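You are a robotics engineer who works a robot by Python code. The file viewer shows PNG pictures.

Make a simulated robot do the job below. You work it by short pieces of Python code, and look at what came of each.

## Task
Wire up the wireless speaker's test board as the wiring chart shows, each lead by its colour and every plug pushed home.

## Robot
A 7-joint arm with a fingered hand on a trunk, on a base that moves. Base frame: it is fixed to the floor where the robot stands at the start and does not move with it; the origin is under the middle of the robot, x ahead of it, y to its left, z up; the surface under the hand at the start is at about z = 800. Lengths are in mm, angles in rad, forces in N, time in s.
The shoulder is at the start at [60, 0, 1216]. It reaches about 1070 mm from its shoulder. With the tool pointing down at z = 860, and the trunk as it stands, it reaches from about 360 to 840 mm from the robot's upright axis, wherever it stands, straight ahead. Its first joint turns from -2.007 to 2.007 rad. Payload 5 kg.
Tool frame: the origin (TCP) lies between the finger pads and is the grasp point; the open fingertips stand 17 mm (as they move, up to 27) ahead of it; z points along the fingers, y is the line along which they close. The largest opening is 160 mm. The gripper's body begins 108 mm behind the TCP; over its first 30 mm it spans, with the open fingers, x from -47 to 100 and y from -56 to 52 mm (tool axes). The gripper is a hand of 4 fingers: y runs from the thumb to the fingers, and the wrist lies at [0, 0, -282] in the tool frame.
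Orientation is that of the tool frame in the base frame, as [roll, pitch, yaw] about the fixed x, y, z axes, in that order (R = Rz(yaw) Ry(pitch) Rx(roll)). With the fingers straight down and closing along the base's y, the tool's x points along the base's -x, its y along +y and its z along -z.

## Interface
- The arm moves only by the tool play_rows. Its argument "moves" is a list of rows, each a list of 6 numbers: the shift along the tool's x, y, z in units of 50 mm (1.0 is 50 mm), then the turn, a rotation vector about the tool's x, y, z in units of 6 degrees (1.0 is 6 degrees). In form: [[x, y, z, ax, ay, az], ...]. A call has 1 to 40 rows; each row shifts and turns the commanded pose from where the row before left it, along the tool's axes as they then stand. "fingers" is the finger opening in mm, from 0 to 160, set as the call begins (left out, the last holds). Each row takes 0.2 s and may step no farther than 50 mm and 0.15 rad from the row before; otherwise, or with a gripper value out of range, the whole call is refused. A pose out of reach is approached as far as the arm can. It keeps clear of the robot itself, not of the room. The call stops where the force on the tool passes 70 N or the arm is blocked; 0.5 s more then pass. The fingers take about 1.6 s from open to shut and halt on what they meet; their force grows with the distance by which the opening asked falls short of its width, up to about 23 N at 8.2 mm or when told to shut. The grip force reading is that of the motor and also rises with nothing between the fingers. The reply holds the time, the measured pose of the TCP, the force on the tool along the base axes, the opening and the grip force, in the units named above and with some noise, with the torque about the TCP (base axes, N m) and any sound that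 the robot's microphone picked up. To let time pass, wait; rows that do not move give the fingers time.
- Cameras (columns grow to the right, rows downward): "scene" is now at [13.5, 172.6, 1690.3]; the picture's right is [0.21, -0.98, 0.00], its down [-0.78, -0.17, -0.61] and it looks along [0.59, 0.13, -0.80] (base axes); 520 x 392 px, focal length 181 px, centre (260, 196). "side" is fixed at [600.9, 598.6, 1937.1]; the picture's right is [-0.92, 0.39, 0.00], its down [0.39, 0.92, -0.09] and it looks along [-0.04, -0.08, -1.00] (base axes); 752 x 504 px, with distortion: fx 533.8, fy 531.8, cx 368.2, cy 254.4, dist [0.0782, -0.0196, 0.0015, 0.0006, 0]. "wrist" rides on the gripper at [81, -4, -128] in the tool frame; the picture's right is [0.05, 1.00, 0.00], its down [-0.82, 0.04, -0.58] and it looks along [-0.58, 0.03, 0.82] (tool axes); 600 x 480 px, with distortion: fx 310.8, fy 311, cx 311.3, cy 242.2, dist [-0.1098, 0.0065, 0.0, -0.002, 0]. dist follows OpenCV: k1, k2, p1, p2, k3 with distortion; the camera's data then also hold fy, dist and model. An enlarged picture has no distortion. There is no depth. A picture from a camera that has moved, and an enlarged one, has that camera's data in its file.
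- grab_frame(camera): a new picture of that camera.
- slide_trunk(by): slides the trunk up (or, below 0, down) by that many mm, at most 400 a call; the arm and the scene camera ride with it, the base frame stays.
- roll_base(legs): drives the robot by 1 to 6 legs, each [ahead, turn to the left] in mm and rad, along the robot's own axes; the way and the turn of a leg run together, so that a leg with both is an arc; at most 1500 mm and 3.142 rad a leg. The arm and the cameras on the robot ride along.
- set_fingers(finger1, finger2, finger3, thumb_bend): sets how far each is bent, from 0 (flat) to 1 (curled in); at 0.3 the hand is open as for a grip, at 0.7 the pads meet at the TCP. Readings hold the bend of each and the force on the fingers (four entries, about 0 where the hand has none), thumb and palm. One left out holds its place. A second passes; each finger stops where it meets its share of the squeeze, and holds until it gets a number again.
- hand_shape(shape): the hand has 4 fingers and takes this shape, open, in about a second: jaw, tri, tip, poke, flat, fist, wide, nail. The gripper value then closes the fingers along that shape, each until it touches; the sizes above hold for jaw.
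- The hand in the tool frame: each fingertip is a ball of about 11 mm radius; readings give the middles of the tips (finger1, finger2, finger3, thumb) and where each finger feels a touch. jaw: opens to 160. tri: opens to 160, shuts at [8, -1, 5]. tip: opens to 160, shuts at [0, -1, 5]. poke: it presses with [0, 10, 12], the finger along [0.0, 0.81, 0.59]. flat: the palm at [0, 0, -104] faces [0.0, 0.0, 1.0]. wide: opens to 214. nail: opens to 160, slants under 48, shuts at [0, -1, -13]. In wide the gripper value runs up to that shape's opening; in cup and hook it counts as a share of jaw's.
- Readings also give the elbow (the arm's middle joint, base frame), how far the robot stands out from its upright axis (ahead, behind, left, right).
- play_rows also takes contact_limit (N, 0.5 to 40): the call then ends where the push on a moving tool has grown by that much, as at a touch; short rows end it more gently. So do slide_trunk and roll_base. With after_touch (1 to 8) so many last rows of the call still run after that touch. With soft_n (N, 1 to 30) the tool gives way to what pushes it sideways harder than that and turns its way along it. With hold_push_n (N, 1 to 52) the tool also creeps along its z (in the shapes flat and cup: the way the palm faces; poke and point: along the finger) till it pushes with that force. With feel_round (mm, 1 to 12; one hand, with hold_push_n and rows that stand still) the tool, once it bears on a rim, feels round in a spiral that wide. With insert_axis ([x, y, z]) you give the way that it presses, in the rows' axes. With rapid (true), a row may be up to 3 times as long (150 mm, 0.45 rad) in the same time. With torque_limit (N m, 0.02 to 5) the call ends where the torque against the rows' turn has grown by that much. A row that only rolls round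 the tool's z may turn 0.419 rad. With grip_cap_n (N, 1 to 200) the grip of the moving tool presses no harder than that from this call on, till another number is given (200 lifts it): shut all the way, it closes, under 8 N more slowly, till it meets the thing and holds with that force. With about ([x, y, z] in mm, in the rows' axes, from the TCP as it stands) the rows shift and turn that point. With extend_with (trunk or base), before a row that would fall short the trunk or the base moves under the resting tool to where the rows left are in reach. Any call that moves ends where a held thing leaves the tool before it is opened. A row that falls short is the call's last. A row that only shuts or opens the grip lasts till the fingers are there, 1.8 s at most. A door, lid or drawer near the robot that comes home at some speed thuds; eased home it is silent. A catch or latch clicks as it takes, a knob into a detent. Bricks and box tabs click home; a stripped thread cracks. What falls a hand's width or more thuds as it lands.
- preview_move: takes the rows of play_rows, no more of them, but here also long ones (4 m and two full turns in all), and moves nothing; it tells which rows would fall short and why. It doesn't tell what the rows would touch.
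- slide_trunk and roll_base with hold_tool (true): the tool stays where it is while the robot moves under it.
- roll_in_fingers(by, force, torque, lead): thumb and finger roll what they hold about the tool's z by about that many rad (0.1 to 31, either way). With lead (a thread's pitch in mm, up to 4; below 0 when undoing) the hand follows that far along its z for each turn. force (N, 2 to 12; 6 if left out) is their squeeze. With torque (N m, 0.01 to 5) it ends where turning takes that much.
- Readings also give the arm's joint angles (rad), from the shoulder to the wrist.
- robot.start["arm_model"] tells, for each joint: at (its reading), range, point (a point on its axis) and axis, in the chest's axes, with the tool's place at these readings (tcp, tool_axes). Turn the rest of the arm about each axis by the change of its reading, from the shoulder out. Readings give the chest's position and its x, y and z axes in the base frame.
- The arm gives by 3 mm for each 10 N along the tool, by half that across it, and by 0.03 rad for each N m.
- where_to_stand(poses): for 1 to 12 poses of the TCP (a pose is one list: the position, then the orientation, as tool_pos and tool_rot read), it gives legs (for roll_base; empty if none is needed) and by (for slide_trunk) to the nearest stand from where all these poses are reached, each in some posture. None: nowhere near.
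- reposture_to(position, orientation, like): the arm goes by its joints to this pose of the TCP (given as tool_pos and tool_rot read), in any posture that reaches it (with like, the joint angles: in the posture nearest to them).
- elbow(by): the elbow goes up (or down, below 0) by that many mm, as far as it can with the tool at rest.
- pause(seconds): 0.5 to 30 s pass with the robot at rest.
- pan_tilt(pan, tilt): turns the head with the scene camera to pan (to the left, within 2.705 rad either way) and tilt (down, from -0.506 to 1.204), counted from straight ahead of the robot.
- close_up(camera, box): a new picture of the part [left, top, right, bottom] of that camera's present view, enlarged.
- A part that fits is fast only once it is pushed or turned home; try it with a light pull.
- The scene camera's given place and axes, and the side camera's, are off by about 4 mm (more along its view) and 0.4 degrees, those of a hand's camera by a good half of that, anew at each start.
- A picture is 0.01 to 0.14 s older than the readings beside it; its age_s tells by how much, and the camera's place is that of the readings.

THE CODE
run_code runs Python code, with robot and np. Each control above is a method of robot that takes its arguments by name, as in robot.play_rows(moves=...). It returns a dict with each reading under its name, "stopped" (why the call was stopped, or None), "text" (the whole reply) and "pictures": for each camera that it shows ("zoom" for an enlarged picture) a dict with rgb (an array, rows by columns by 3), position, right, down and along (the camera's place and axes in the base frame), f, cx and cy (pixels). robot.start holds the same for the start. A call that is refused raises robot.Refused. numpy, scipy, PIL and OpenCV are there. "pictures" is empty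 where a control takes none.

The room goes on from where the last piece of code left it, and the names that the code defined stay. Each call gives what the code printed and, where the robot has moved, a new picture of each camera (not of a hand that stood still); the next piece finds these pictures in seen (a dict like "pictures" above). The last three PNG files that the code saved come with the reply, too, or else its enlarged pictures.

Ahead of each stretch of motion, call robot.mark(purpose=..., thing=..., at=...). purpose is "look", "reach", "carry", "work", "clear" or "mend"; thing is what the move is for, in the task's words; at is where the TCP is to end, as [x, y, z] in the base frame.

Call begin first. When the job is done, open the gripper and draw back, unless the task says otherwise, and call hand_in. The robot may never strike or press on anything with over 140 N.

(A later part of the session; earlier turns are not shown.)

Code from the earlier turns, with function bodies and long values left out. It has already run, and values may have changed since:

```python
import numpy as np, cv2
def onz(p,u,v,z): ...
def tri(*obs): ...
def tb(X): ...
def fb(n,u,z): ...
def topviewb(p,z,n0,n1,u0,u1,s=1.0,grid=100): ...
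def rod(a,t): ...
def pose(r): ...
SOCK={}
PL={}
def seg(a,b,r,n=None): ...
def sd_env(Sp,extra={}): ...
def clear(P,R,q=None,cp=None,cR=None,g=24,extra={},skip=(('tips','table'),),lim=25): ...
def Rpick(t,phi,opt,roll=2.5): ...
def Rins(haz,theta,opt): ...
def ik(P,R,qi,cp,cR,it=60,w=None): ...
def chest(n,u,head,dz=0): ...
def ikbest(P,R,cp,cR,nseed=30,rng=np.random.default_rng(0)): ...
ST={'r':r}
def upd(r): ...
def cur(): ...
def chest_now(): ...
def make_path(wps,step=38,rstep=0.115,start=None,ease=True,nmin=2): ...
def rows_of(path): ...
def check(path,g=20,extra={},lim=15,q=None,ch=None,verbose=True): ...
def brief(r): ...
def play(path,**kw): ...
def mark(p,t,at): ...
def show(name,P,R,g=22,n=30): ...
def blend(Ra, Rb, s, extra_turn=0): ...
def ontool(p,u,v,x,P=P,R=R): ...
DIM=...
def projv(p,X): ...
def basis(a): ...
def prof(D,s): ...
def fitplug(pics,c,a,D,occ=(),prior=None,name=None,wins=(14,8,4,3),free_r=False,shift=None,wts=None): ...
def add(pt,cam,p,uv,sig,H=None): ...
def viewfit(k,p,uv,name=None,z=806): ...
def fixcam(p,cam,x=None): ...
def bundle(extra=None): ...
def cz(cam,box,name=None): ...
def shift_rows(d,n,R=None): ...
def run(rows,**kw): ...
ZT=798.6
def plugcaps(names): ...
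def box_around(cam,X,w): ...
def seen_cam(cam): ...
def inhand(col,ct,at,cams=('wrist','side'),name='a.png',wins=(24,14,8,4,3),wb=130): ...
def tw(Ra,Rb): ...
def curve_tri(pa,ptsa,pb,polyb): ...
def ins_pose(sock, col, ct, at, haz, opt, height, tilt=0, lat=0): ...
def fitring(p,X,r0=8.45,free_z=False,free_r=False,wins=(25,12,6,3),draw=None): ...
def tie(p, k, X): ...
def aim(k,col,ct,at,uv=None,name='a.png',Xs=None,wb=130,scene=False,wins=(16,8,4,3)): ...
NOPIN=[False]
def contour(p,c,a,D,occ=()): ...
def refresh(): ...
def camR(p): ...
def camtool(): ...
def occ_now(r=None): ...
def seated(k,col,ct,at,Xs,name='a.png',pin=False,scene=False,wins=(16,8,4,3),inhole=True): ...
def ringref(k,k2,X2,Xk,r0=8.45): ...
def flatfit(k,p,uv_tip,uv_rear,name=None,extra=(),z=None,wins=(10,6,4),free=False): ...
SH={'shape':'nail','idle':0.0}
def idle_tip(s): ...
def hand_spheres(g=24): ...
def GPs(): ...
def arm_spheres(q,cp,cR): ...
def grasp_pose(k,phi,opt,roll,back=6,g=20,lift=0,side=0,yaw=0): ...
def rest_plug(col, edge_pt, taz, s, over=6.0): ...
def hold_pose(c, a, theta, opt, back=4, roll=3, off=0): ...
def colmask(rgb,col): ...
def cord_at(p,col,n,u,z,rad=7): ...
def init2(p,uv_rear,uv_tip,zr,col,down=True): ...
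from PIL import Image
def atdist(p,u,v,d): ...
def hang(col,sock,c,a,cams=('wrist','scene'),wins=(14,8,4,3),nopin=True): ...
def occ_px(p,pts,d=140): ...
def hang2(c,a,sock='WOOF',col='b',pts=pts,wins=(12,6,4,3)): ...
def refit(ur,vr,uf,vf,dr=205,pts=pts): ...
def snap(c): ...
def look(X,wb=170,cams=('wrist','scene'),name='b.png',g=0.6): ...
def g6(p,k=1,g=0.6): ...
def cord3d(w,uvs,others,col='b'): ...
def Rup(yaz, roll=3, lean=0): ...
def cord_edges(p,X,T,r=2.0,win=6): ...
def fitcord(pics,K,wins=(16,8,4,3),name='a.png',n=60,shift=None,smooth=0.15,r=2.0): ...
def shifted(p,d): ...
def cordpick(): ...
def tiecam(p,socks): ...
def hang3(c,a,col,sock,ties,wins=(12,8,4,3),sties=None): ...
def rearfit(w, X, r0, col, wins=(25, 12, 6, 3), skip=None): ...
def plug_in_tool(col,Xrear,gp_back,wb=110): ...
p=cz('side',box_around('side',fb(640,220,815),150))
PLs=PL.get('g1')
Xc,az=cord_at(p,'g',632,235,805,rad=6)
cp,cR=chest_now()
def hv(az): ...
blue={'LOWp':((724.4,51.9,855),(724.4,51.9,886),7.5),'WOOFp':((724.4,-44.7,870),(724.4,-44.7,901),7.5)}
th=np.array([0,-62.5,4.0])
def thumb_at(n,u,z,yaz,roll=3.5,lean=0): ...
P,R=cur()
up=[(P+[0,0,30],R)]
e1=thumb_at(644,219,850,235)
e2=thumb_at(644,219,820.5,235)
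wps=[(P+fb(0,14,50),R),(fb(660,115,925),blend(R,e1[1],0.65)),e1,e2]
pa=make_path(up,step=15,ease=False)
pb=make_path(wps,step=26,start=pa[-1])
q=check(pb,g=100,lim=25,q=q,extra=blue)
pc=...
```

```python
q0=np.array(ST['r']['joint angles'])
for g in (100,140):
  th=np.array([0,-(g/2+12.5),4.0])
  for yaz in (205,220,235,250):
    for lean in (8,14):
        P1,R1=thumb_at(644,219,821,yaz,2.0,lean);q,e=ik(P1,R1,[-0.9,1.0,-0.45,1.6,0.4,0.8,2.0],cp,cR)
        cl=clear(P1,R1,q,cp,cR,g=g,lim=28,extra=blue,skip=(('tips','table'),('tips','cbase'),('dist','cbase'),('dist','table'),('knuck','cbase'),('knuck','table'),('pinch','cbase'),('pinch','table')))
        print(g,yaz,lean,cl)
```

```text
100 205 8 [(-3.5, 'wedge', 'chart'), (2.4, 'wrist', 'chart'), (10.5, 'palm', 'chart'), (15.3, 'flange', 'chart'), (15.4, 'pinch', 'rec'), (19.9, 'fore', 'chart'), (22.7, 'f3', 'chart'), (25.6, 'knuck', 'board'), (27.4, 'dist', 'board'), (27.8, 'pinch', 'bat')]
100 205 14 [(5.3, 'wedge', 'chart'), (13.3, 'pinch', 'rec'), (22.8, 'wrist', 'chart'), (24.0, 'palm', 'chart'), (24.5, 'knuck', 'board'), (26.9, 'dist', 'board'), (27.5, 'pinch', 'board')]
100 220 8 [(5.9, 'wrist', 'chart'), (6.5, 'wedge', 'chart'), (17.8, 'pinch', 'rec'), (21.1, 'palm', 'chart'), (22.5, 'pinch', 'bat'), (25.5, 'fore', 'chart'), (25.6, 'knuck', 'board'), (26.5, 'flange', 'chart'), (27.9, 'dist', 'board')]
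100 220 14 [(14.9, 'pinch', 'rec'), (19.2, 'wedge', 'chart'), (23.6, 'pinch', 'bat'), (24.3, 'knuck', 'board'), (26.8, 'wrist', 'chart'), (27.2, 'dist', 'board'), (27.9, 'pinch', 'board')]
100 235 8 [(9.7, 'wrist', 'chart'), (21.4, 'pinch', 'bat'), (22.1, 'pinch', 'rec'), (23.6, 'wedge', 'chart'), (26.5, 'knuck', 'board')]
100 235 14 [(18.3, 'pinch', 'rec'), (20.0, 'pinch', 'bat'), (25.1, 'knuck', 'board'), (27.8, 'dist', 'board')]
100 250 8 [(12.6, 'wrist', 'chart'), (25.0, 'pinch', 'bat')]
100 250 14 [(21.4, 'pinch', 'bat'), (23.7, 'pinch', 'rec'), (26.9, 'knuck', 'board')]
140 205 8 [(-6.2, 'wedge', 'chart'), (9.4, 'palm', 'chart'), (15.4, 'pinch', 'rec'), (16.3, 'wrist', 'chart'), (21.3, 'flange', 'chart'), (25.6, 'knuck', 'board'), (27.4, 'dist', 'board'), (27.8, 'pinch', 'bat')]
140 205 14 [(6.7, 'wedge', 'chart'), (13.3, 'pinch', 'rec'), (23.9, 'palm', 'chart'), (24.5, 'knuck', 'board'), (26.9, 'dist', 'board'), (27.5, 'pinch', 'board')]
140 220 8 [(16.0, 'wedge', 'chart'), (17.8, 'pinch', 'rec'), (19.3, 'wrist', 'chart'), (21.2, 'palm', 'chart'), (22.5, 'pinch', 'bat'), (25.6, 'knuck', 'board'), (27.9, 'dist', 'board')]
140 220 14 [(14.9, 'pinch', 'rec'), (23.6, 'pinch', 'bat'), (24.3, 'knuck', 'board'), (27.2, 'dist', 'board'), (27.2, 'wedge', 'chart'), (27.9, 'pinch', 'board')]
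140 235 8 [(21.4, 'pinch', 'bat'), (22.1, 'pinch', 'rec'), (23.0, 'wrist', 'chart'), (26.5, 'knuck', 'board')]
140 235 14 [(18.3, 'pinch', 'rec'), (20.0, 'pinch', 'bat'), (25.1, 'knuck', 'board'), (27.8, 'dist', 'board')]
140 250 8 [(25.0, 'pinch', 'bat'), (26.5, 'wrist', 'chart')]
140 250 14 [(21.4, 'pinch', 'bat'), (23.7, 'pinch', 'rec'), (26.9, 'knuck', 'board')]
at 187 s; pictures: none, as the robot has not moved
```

```python
th=np.array([0,-72.5,4.0])
P,R=cur()
T=lambda n,u,z,yaz=228: thumb_at(n,u,z,yaz,2.5,14)
e1=T(644,217,852);e2=T(644,219,826)
pa=make_path([(P+[0,0,30],R)],step=15,ease=False)
pb=make_path([(P+fb(-2,10,52),blend(R,e1[1],0.1)),(fb(665,100,925),blend(R,e1[1],0.7)),e1,e2],step=26,start=pa[-1])
q=check(pa,g=21,lim=12);q=check(pb,g=120,lim=25,q=q,extra=blue)
mark('clear','blue plug in LOW',P+[0,0,30])
r=run([[0]*6],fingers=20,grip_cap_n=200)
assert r['finger_gap']>17
r=play(pa)
assert not r['stopped']
mark('reach','green plug',e2[0])
r=play(pb,fingers=120)
w=cz('wrist',[90,110,330,302]);p=cz('side',box_around('side',fb(630,200,815),130))
Image.fromarray(np.hstack([g6(w),g6(p)[:479]])).save('b.png')
Pc,Rc=camtool();print('thumb',tb(cur()[0]+cur()[1]@np.array(r['fingertips'][3])),tb(Pc+Rc@np.array(r['fingertips'][3])))
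```

```text
rows 3 q end [-0.76  2.01 -1.1   0.57 -0.42  1.48  0.37] 
 near: [(4.4, 0, ('tips', 'fins')), (5.7, 0, ('tips', 'amp')), (7.3, 0, ('dist', 'fins'))]
rows 15 q end [-0.45  2.11 -0.73  0.87 -0.16  1.18 -0.37] 
 near: [(10.0, 15, ('tips', 'cbase')), (16.6, 15, ('dist', 'cbase')), (19.8, 15, ('pinch', 'rec')), (20.1, 15, ('dist', 'table')), (21.5, 15, ('pinch', 'bat'))]
t 188.6 stop None | pos [721.59  50.35 885.1 ] F [ 0.02  0.63 -0.1 ] M [0.03, 0.0, 0.01] gap 17.9 gf 0.1 [0.0, 0.1, 0.0, 0.0, 0.1, 0.0]
  tips [[29.4, 118.3, -8.9], [0.7, 20.1, 6.2], [-30.7, 116.1, -7.3], [0.1, -22.2, 4.7]] q [-1.117, 1.323, -0.969, 1.18, 0.255, 1.265, 2.733] chest z 1217.1
   ['mean force: [0.19, 0.76, -2.52]', "joints allow a turn about the tool's z of: [0.698, -6.283]"]
t 189.7 stop None | pos [721.77  49.96 914.6 ] F [-0.55 -0.33  0.  ] M [0.01, 0.01, -0.01] gap 20.3 gf 0.2 [0.0, 0.0, 0.0, 0.1, 0.0, 0.0]
  tips [[29.6, 124.9, -14.9], [-0.1, 21.2, 5.9], [-30.1, 122.4, -12.0], [0.1, -22.2, 4.7]] q [-1.127, 1.279, -0.986, 1.197, 0.225, 1.299, 2.709] chest z 1217.0
   ["joints allow a turn about the tool's z of: [0.698, -6.283]"]
  err [ 0.2  -1.46  2.6 ] [ 0.   -0.1  -0.07]
t 193.1 stop None | pos [597.07 164.69 838.  ] F [ 0.68 -0.47 -0.3 ] M [-0.01, 0.0, 0.01] gap 119.2 gf 0.1 [0.1, 0.0, 0.0, 0.0, 0.0, 0.0]
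  tips [[29.6, 124.9, -14.9], [-0.4, 69.6, 6.5], [-30.1, 122.4, -12.0], [0.5, -72.0, 3.6]] q [-0.922, 1.052, -0.466, 1.492, 0.417, 1.145, 1.759] chest z 1217.1
   ["joints allow a turn about the tool's z of: [1.92, -5.76]"]
  err [0.7  0.04 4.96] [ 0.05 -0.14  0.1 ]
thumb [644.74 218.37 831.41] [645.84 218.88 830.72]
at 193 s; pictures: scene, wrist, side, b.png
```

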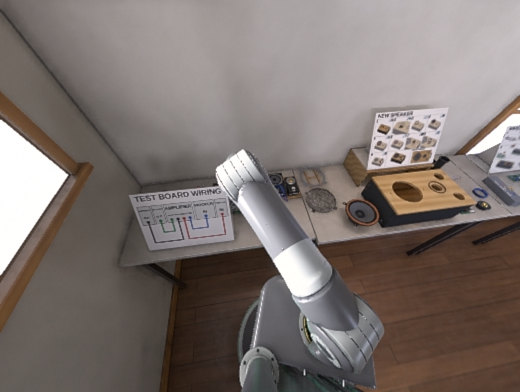

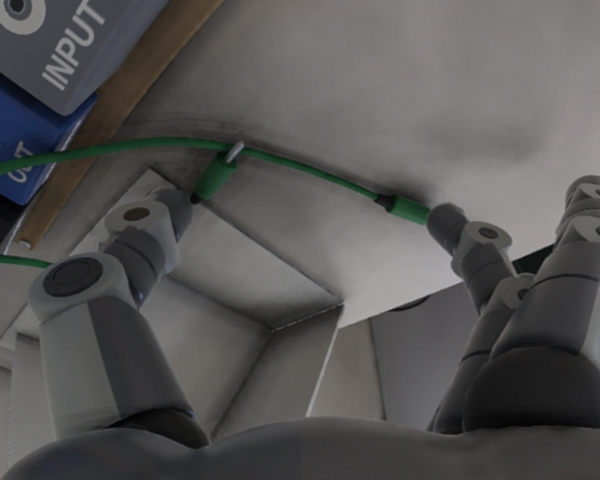

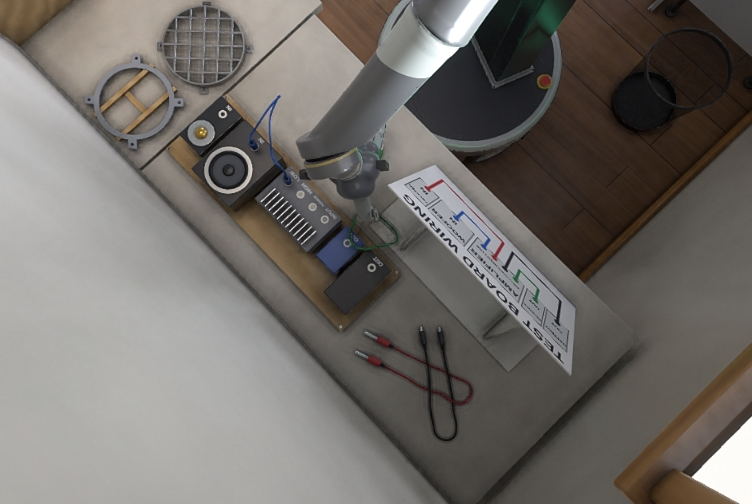

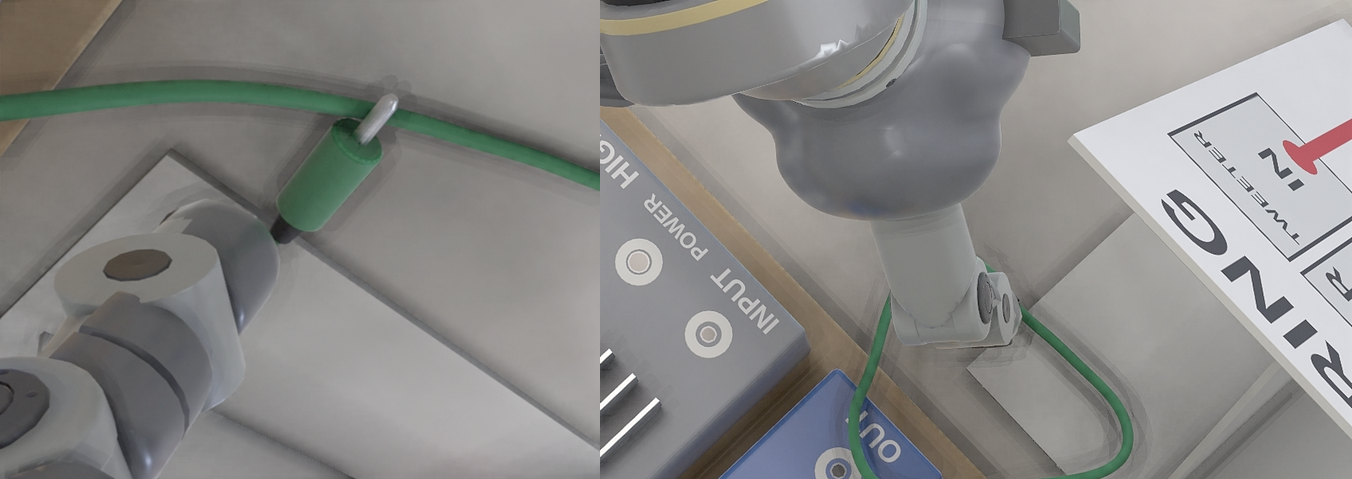

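```python
q0=np.array(robot.start['arm_model']['at'])
wps=[T(643.5,218.5,822.3),T(641,213,821),T(638,207,818.3),T(635,201,817.5)]
path=[cur()]+wps+make_path([T(607,148,817.5,226)],step=9,ease=False,start=wps[-1])[1:]
check(path,g=120,lim=12,extra=blue)
mark('carry','green plug into the open',path[-1][0])
r=play(path,contact_limit=6)
w=cz('wrist',[0,0,600,480]);p=cz('side',box_around('side',fb(610,180,815),170))
Image.fromarray(np.hstack([g6(w),g6(p)[:479]])).save('b.png')
Image.fromarray(topviewb(p,ZT+5,480,760,40,330,s=3,grid=20)).save('a.png')
```

```text
rows 11 q end [-0.85  0.99 -0.46  1.69  0.49  1.02  1.65] 
 near: [(6.3, 1, ('tips', 'cbase')), (11.6, 4, ('dist', 'table'))]
t 197.1 stop None | pos [556.38  94.84 824.1 ] F [-0.46 -0.36 -0.8 ] M [0.02, 0.02, -0.01] gap 119.3 gf 0.0 [0.0, 0.0, 0.0, 0.0, 0.0, 0.0]
  tips [[29.6, 124.9, -14.9], [-0.4, 69.6, 6.5], [-30.1, 122.4, -12.0], [0.5, -72.0, 3.6]] q [-0.843, 0.986, -0.456, 1.7, 0.496, 1.004, 1.648] chest z 1217.1
   ["joints allow a turn about the tool's z of: [2.094, -5.76]"]
  err [-1.12 -0.51 -0.44] [ 0.29 -0.29  0.02]
at 197 s; pictures: scene, wrist, side, b.png, a.png
```

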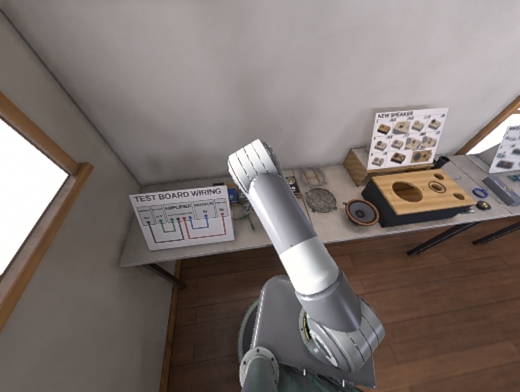

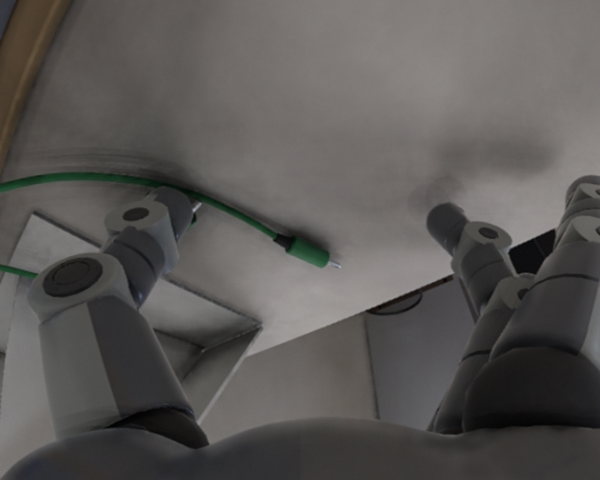

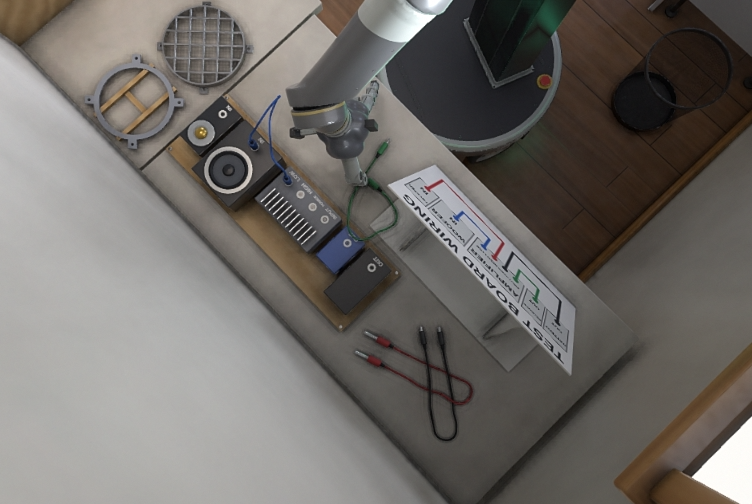

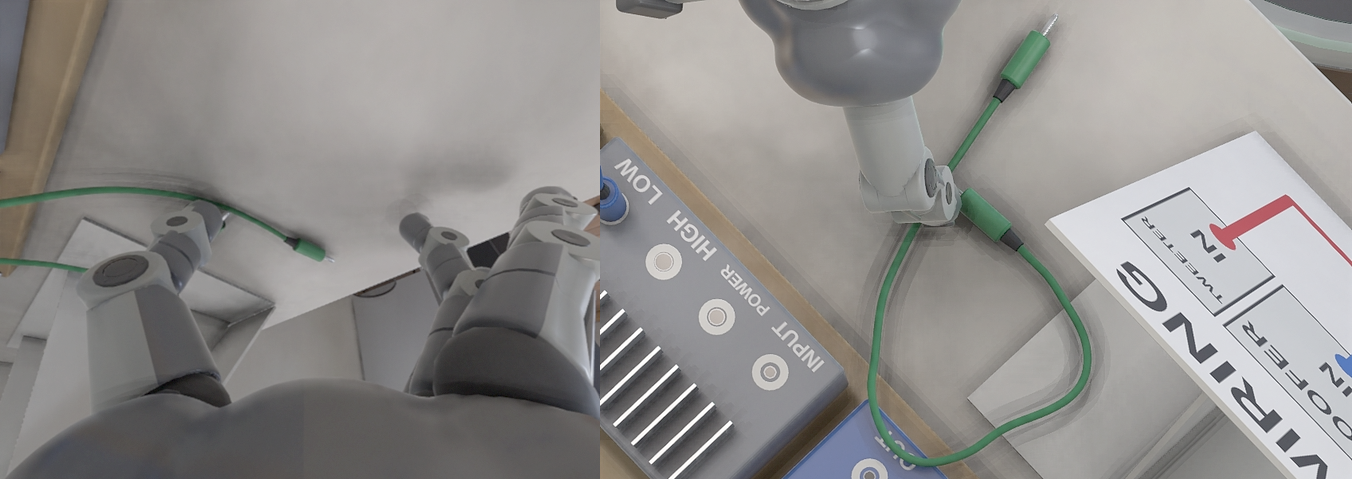

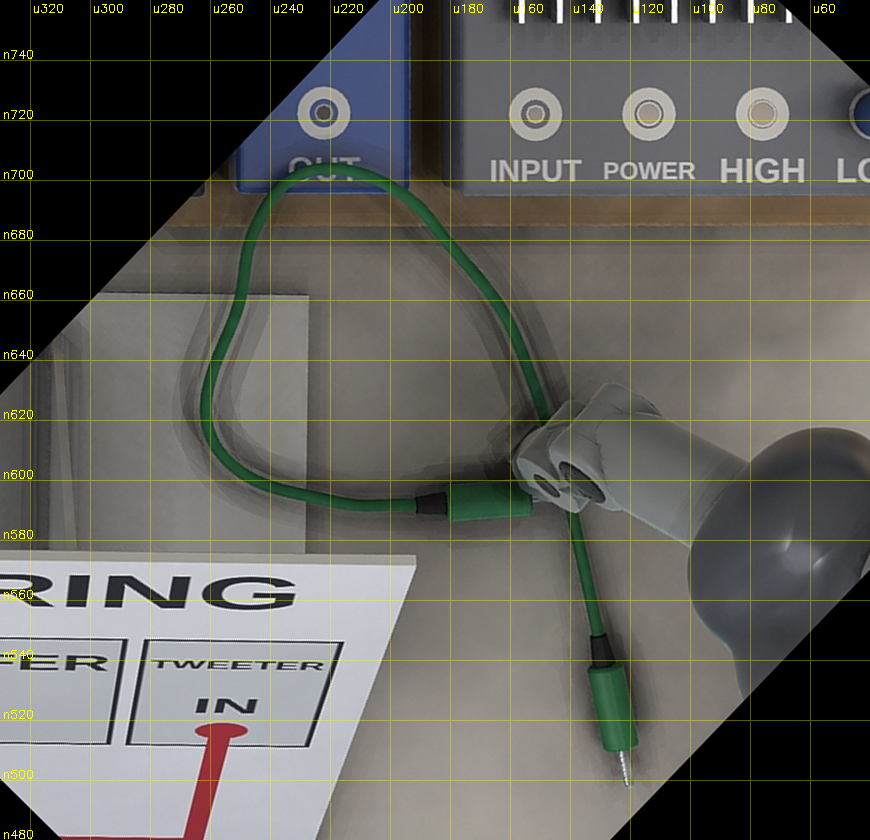

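```python
SH['shape']='nail'
def cord_pose(Xc,yaz,lean,surf=ZT,roll=3,g=12):
    R=Rup(yaz,roll,lean);P=Xc-R@[0,-1.5,-3];low=min((P+R@s_[:3])[2]-s_[3] for s_ in hand_spheres(g)['tips'])
    dz=surf-low;P=P+[0,0,dz];return P,R
SK=(('tips','table'),('dist','table'),('knuck','table'),('pinch','table'))
for yaz in (192,200,208):
    for lean in (10,14,18):
        P1,R1=cord_pose(fb(591,202,803),yaz,lean);q,e=ik(P1,R1,[-0.8,1.0,-0.4,1.6,0.4,0.8,2.3],cp,cR)
        print(yaz,lean,q[4:],clear(P1,R1,q,cp,cR,g=12,lim=25,skip=SK,extra=plugcaps([])))
```

```text
192 10 [0.53 0.83 2.48] [(-4.0, 'wrist', 'chart'), (6.3, 'palm', 'chart'), (6.8, 'f1', 'table'), (8.3, 'knuck', 'cbase'), (9.8, 'f3', 'chart'), (11.7, 'dist', 'cbase'), (11.7, 'pinch', 'cbase'), (13.4, 'tips', 'cbase'), (15.2, 'fore', 'chart'), (17.2, 'f3', 'table'), (18.6, 'flange', 'chart'), (20.5, 'wedge', 'chart'), (24.2, 'f3', 'cbase')]
192 14 [0.56 0.84 2.41] [(5.1, 'f1', 'table'), (9.3, 'knuck', 'cbase'), (12.7, 'dist', 'cbase'), (12.7, 'pinch', 'cbase'), (14.1, 'f3', 'chart'), (14.2, 'tips', 'cbase'), (14.6, 'palm', 'chart'), (14.7, 'wrist', 'chart'), (19.6, 'f3', 'table'), (21.1, 'wedge', 'chart')]
192 18 [0.59 0.85 2.33] [(3.3, 'f1', 'table'), (10.4, 'knuck', 'cbase'), (13.7, 'dist', 'cbase'), (13.7, 'pinch', 'cbase'), (15.0, 'tips', 'cbase'), (18.1, 'f3', 'chart'), (21.8, 'f3', 'table'), (23.2, 'palm', 'chart'), (23.4, 'wedge', 'chart')]
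200 10 [0.46 0.85 2.38] [(-7.8, 'wrist', 'chart'), (4.6, 'knuck', 'cbase'), (6.8, 'f1', 'table'), (7.4, 'dist', 'cbase'), (7.4, 'pinch', 'cbase'), (10.6, 'palm', 'chart'), (11.1, 'tips', 'cbase'), (11.4, 'fore', 'chart'), (16.5, 'wedge', 'chart'), (17.2, 'f3', 'table'), (17.7, 'flange', 'chart'), (18.0, 'f3', 'chart')]
200 14 [0.49 0.88 2.32] [(5.1, 'f1', 'table'), (5.7, 'knuck', 'cbase'), (8.3, 'dist', 'cbase'), (8.3, 'pinch', 'cbase'), (10.3, 'wrist', 'chart'), (11.8, 'tips', 'cbase'), (18.1, 'wedge', 'chart'), (19.0, 'palm', 'chart'), (19.6, 'f3', 'table'), (23.8, 'f3', 'chart')]
200 18 [0.5  0.91 2.25] [(3.3, 'f1', 'table'), (6.8, 'knuck', 'cbase'), (9.1, 'dist', 'cbase'), (9.1, 'pinch', 'cbase'), (12.6, 'tips', 'cbase'), (21.5, 'wedge', 'chart'), (21.8, 'f3', 'table')]
208 10 [0.4  0.88 2.29] [(-12.1, 'wrist', 'chart'), (3.0, 'knuck', 'cbase'), (3.9, 'dist', 'cbase'), (3.9, 'pinch', 'cbase'), (6.8, 'f1', 'table'), (7.2, 'fore', 'chart'), (8.9, 'tips', 'cbase'), (12.6, 'wedge', 'chart'), (13.0, 'palm', 'chart'), (15.7, 'flange', 'chart'), (17.2, 'f3', 'table'), (22.9, 'f3', 'chart')]
208 14 [0.41 0.92 2.23] [(4.0, 'knuck', 'cbase'), (4.7, 'dist', 'cbase'), (4.7, 'pinch', 'cbase'), (5.1, 'f1', 'table'), (5.7, 'wrist', 'chart'), (9.6, 'tips', 'cbase'), (15.3, 'wedge', 'chart'), (19.6, 'f3', 'table'), (22.5, 'palm', 'chart'), (24.2, 'fore', 'chart')]
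208 18 [0.42 0.96 2.17] [(3.3, 'f1', 'table'), (5.0, 'knuck', 'cbase'), (5.4, 'dist', 'cbase'), (5.4, 'pinch', 'cbase'), (10.3, 'tips', 'cbase'), (19.7, 'wedge', 'chart'), (21.8, 'f3', 'table'), (24.1, 'wrist', 'chart')]
at 197 s; pictures: none, as the robot has not moved
```

```python
P,R=cur()
P1,R1=cord_pose(fb(591,202,803),194,16)
SH['shape']='tip'
mid=(fb(572,135,878),blend(R,R1,0.7))
path=make_path([(P+fb(3,0,26),blend(R,R1,0.1)),mid],step=22);check(path,g=160,lim=20,extra=blue)
mark('reach','green lead behind its plug',P1)
r=play(path)
assert not r['stopped']
r=upd(robot.hand_shape(shape='nail'));SH['shape']='nail'
w=cz('wrist',[130,100,490,388]);p=cz('side',box_around('side',fb(600,180,815),130))
Image.fromarray(np.hstack([g6(w),g6(p)[:479]])).save('b.png')
Image.fromarray(np.hstack([topviewb(x,ZT+5,480,680,100,280,s=3,grid=20) for x in (w,p)])).save('a.png')
```

```text
rows 7 q end [-0.93  0.91 -0.54  1.72  0.59  1.08  1.97] 
 near: [(11.0, 0, ('dist', 'table'))]
t 199.0 stop None | pos [574.32 134.03 878.2 ] F [ 0.77  0.35 -0.1 ] M [0.04, 0.03, -0.03] gap 119.3 gf 0.0 [0.2, 0.1, 0.0, 0.0, 0.0, 0.0]
  tips [[29.6, 124.9, -14.9], [-0.4, 69.6, 6.5], [-30.1, 122.4, -12.0], [0.5, -72.0, 3.6]] q [-0.934, 0.908, -0.543, 1.721, 0.586, 1.087, 1.974] chest z 1217.0
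   ["joints allow a turn about the tool's z of: [1.745, -6.109]"]
  err [ 2.32 -0.97  0.2 ] [-0.05  0.06 -0.13]
at 200 s; pictures: scene, wrist, side, b.png, a.png
```

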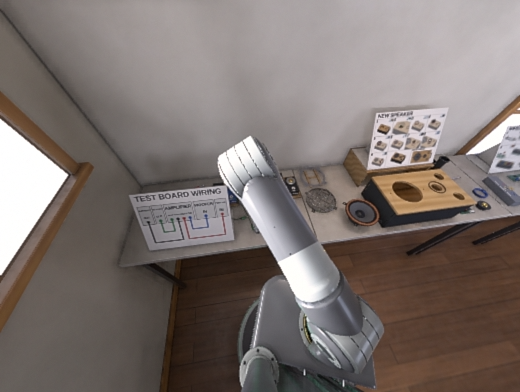

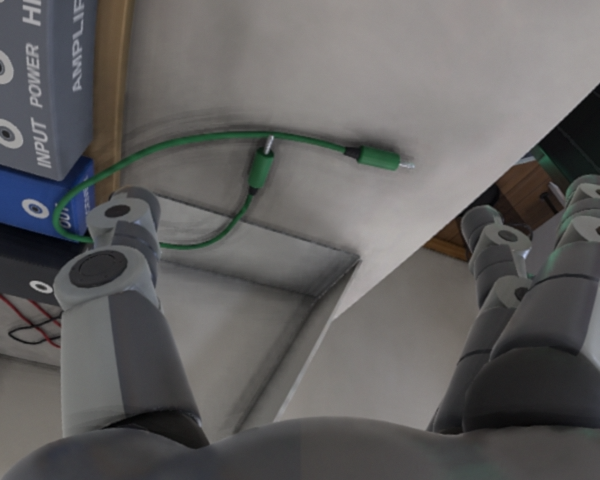

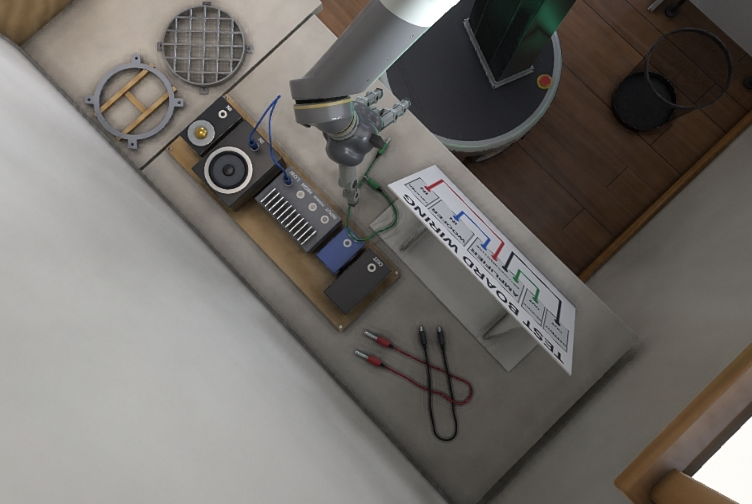

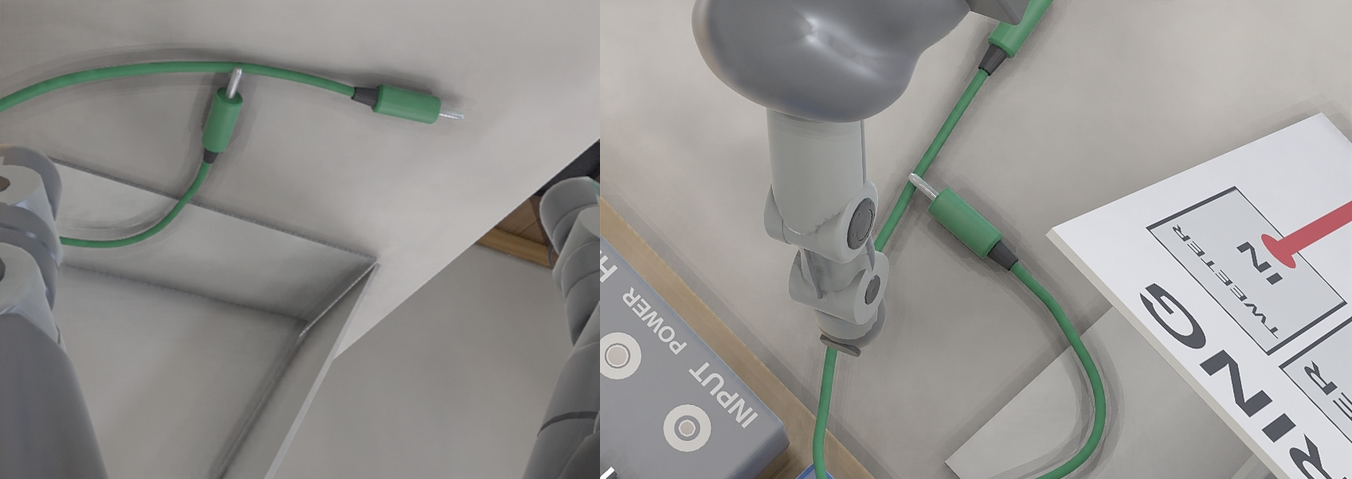

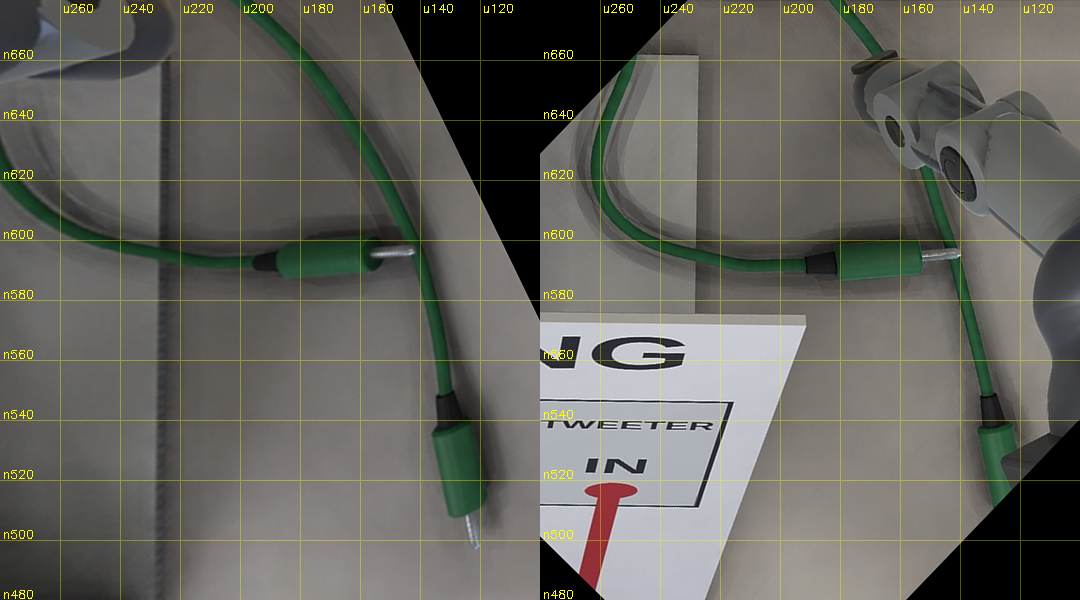

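```python
Xe,e=tri((w,211,161),(p,414.5,264.5));print(tb(Xe),e)
flatfit('g1',p,(311,175),(393,246),name='a.png',extra=[w],free=True,z=805)
Xe=PL['g1']['c']-24*PL['g1']['t'];print(tb(Xe))
Xc=Xe-11.5*PL['g1']['t']*[1,1,0]+fb(0.4,0,0)
P1,R1=cord_pose(Xc,193,16)
dzc=Xc[2]-(P1+R1@[0,-1.5,-3])[2];print(tb(P1),dzc,R1.T@(Xc-P1))
P,R=cur()
path=make_path([(P1+fb(0,-28,50),R1),(P1+fb(0,-4,22),R1)],step=11);check(path,g=14,lim=20,extra=blue)
r=play(path,fingers=13)
w=cz('wrist',[220,130,400,274]);Image.fromarray(g6(w)).save('b.png')
```

```text
[591.55 192.2  805.72] [0.08, 0.08]
fit c [593.75 167.76 805.02] a [0.089, -0.996, 0.032] r 5.95 n 170 med res 0.08 shift [[-2.962377411416684e-06, -4.267395577962843e-05], [-2.6506709261146435, 0.39666540368109987]]
g1 az 275
[591.62 191.66 804.25]
[589.2  203.54 801.17] 0.28721162905833353 [-0.08 -1.48 -3.28]
rows 11 q end [-0.99  1.05 -0.51  1.61  0.75  1.03  2.18] 
 near: [(10.9, 9, ('wedge', 'chart'))]
t 202.6 stop None | pos [590.63 200.12 822.7 ] F [ 0.01  0.32 -0.4 ] M [0.0, 0.03, 0.03] gap 19.8 gf 0.1 [0.0, 0.1, 0.0, 0.1, 0.1, 0.0]
  tips [[29.6, 124.9, -14.9], [-0.9, 16.7, -12.2], [-30.2, 121.0, -10.9], [0.5, -25.7, -14.2]] q [-0.991, 1.049, -0.517, 1.611, 0.747, 1.035, 2.187] chest z 1217.1
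   ["joints allow a turn about the tool's z of: [1.222, -6.283]"]
  err [ 1.43  0.58 -0.47] [-0.2   0.13 -0.17]
at 203 s; pictures: scene, wrist, side, a.png, b.png
```

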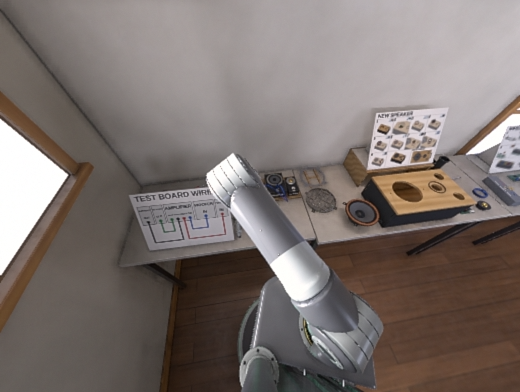

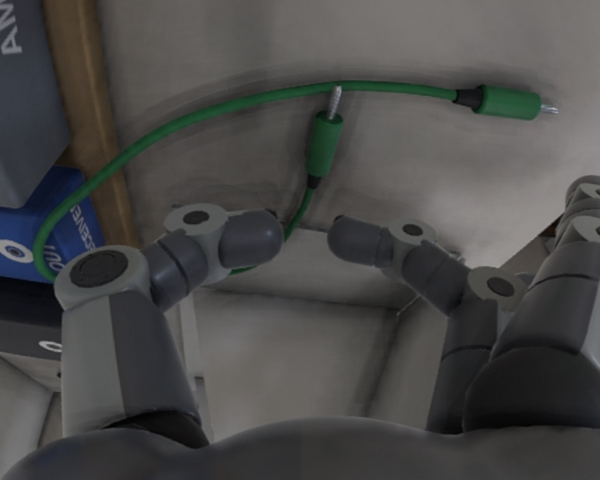

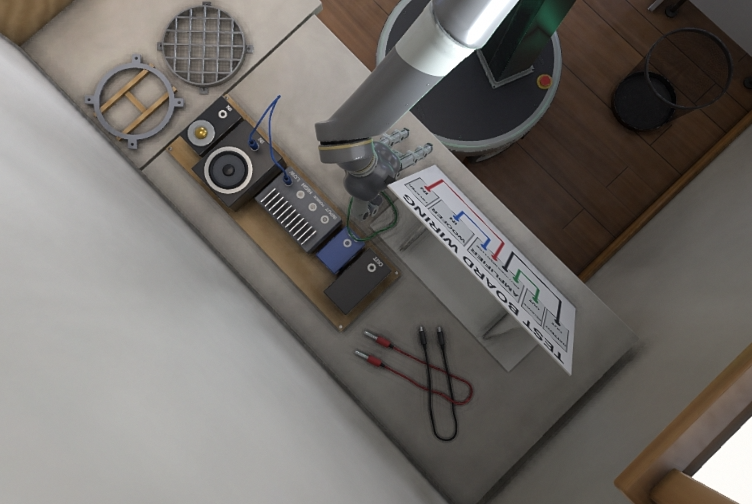

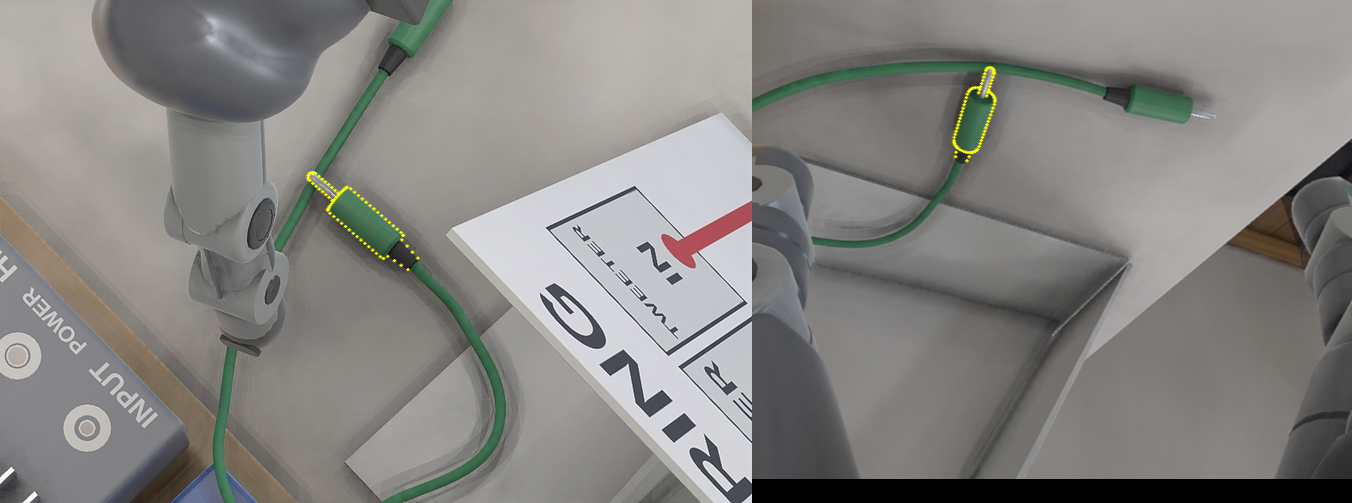

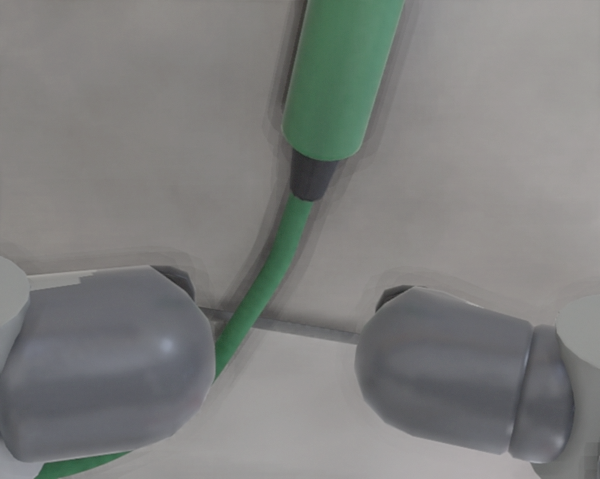

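```python
Pc,Rc=camtool()
A=onz(w,305,201,805);B=onz(w,278,265,805);print(tb(A),tb(B),np.linalg.norm(A-B))
Xc=A+(B-A)/np.linalg.norm(B-A)*11
P,R=cur();tgt=Xc-Rc@[0,-1.8,-3.3];d=tgt-Pc;d[2]=0;print(tb(d))
mark('reach','green lead behind its plug',P+d-[0,0,22])
r=run(shift_rows(d-[0,0,15],4)+shift_rows([0,0,-10],6),contact_limit=3)
w=cz('wrist',[220,130,400,274]);Image.fromarray(g6(w)).save('b.png')
```

```text
[591.63 192.78 805.  ] [592.1  207.22 805.  ] 14.44370614118932
[-0.43  4.05  0.  ]
t 205.3 stop stopped in row 10: the force on the tool changed by as much as was asked; the commanded pose now lies on the row's line, as far along as the tool got | pos [590.17 204.57 800.6 ] F [-0.22  0.83  1.1 ] M [0.01, -0.01, 0.04] gap 14.0 gf 0.2 [0.0, 0.0, 0.0, 0.1, 1.8, 0.0]
  tips [[30.0, 123.9, -15.7], [-0.9, 16.7, -12.2], [-30.5, 119.8, -10.0], [0.1, -18.5, -14.6]] q [-0.984, 1.094, -0.497, 1.585, 0.777, 1.011, 2.185] chest z 1217.1
   ['touch: [-, -, -, [8.0, -17.5, -2.0]]', "joints allow a turn about the tool's z of: [1.047, -6.283]", "stopped in row 10: the force on the tool changed by as much as was asked; the commanded pose now lies on the row's line, as far along as the tool got"]
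at 205 s; pictures: scene, wrist, side, b.png
```

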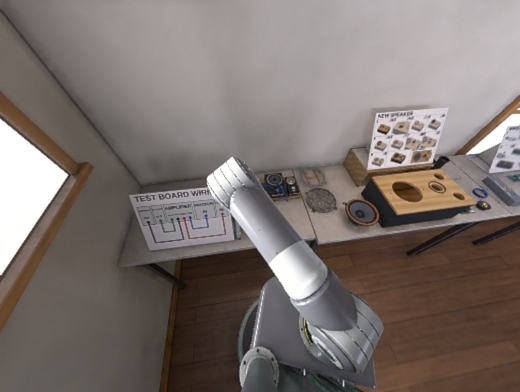

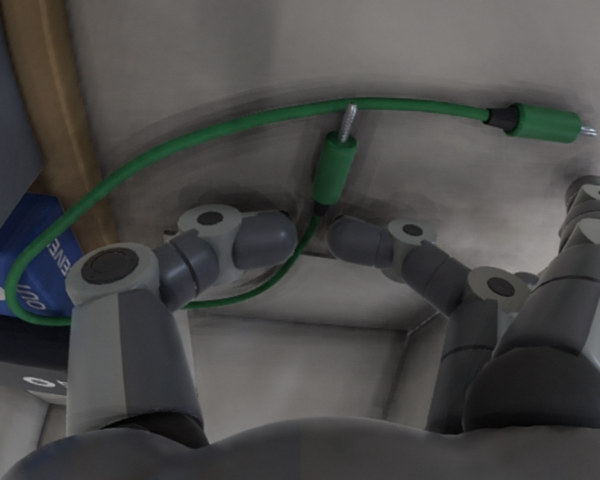

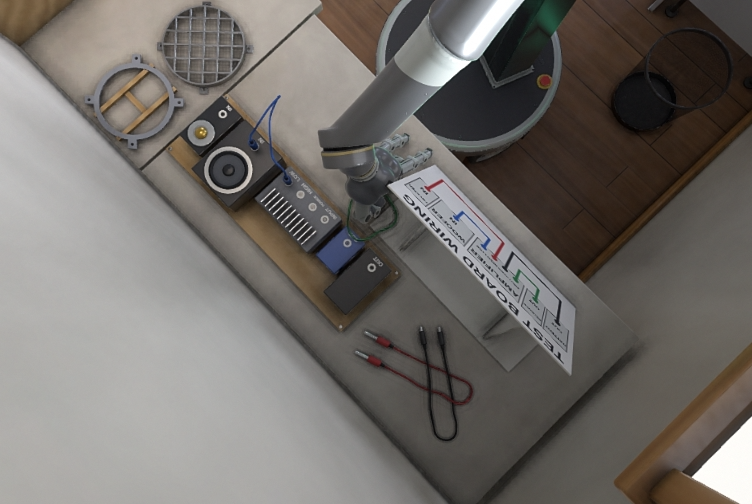

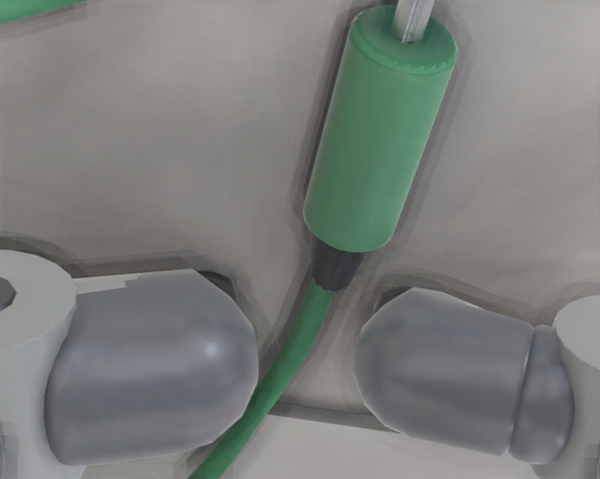

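```python
mark('carry','green plug to RECEIVER OUT',SOCK['REC']+[0,0,70])
r=run([[0]*6],fingers=0,grip_cap_n=8,hold_push_n=3)
assert not r['stopped']
r=run(shift_rows(fb(0,-2,9),1)+shift_rows(fb(8,-22,30),3),grip_cap_n=20)
w=cz('wrist',[200,90,440,282]);p=cz('side',box_around('side',fb(600,170,830),130))
Image.fromarray(np.hstack([g6(w),g6(p)[:479]])).save('b.png')
```

```text
t 206.4 stop None | pos [589.01 203.19 800.8 ] F [-0.88  0.22  0.7 ] M [0.02, 0.0, 0.0] gap 0.0 gf 3.4 [0.1, 0.0, 0.0, 0.0, 0.3, 0.0]
  tips [[30.1, 123.9, -13.3], [-0.9, 9.1, -10.7], [-29.5, 120.9, -10.8], [-0.2, -10.4, -14.1]] q [-0.984, 1.093, -0.497, 1.588, 0.777, 1.009, 2.183] chest z 1217.0
   ['touch: [-, -, -, [5.2, -7.9, -6.2]]', "joints allow a turn about the tool's z of: [1.047, -6.283]"]
t 207.7 stop None | pos [597.75 180.14 840.9 ] F [-0.21 -0.56  0.  ] M [0.0, -0.02, 0.0] gap 0.0 gf 13.3 [0.0, 0.0, 0.0, 0.1, 0.0, 0.0]
  tips [[30.6, 96.3, 3.7], [-0.9, 9.1, -10.7], [-30.2, 102.0, 0.2], [-0.2, -10.4, -14.1]] q [-0.965, 1.021, -0.531, 1.614, 0.707, 1.07, 2.168] chest z 1217.0
   ["joints allow a turn about the tool's z of: [1.222, -6.283]"]
at 208 s; pictures: scene, wrist, side, b.png
```

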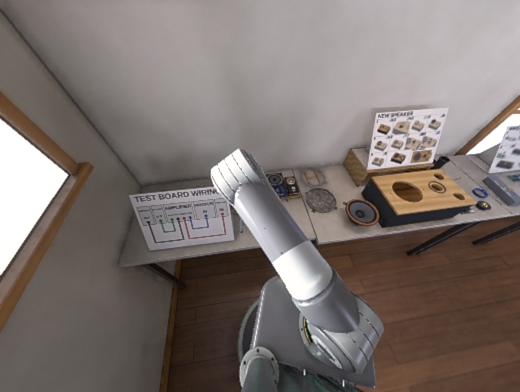

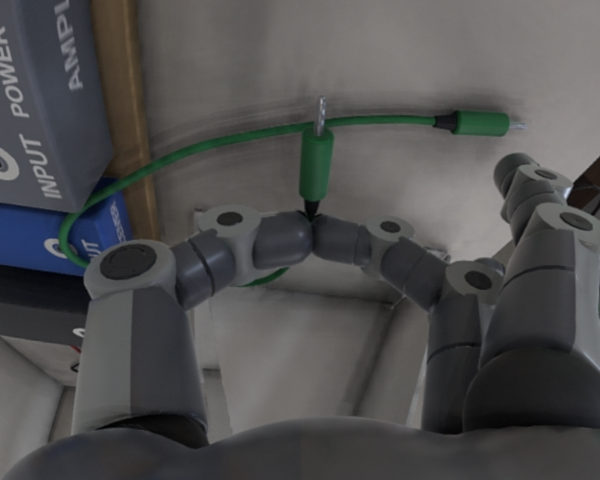

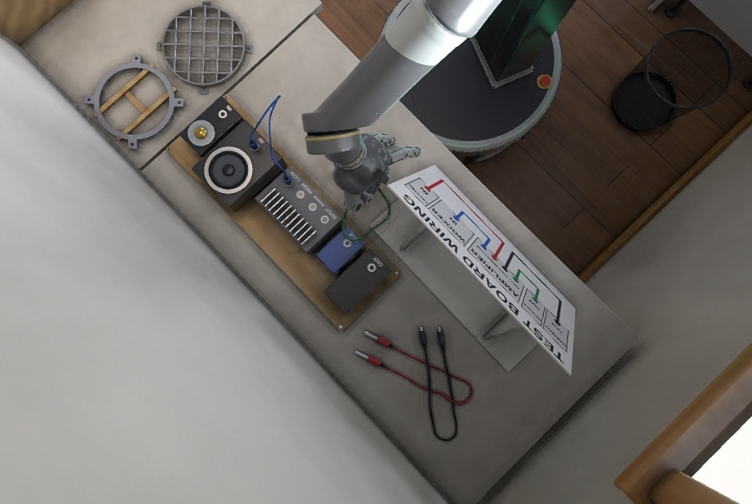

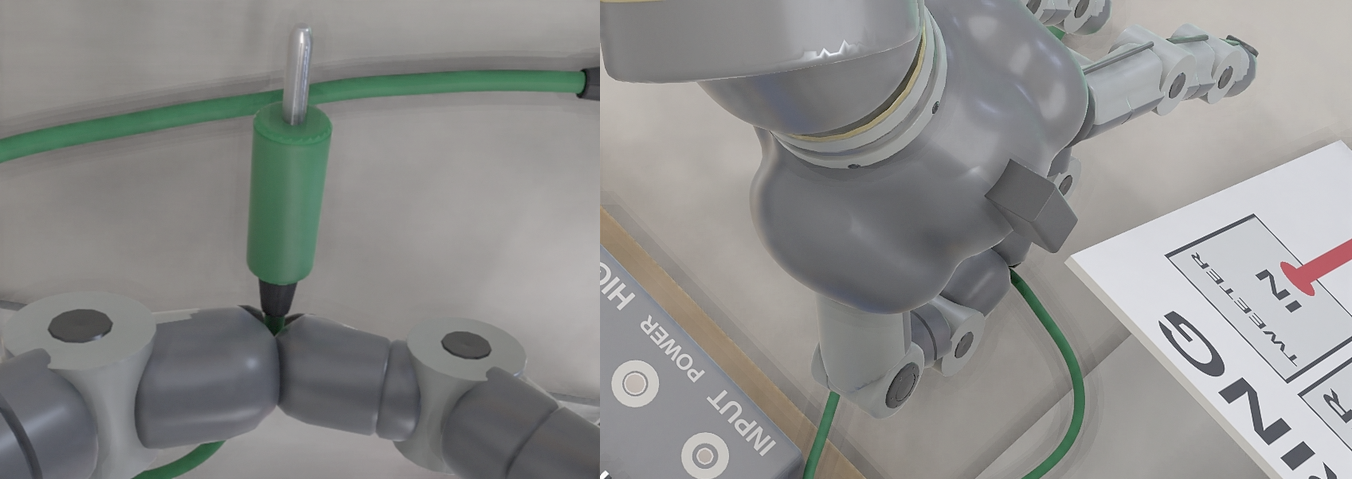

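```python
def fit_tool(col,ct,at,wins=(20,12,6,4,3),wb=190,name='a.png'):
    Pc,Rc=camtool();c=Pc+Rc@ct;a=Rc@at
    w=cz('wrist',box_around('wrist',c+a*3,wb));NOPIN[0]=False
    c,a=fitplug([w],c,a,DIM[col],occ=occ_now(),name=name,wins=wins)
    ct,at=Rc.T@(c-Pc),Rc.T@a
    print('in tool c',ct,'a',np.round(at,3).tolist(),'theta %.1f'%np.degrees(np.arctan2(abs(at[0]),at[2])),'sleeve end',ct-24*at,'lean from down %.1f'%np.degrees(np.arccos(-a[2])))
    ST['pics']=[w];return ct,at
for thd in (85,100):
    at=np.array([np.sin(np.radians(thd)),0,np.cos(np.radians(thd))]);ct=np.array([9,-0.5,-4])+24*at
    ct,at=fit_tool('g',ct,at)
```

```text
fit c [606.72 143.79 843.52] a [0.205, -0.978, -0.028] r 5.95 n 89 med res 0.22 shift 
in tool c [ 34.92  -0.4  -11.37] a [0.969, 0.016, -0.245] theta 104.2 sleeve end [11.65 -0.79 -5.5 ] lean from down 88.4
fit c [606.72 143.79 843.51] a [0.205, -0.978, -0.03] r 5.95 n 89 med res 0.21 shift 
in tool c [ 34.92  -0.41 -11.35] a [0.97, 0.016, -0.243] theta 104.1 sleeve end [11.64 -0.79 -5.52] lean from down 88.3
at 208 s; pictures: a.png
```

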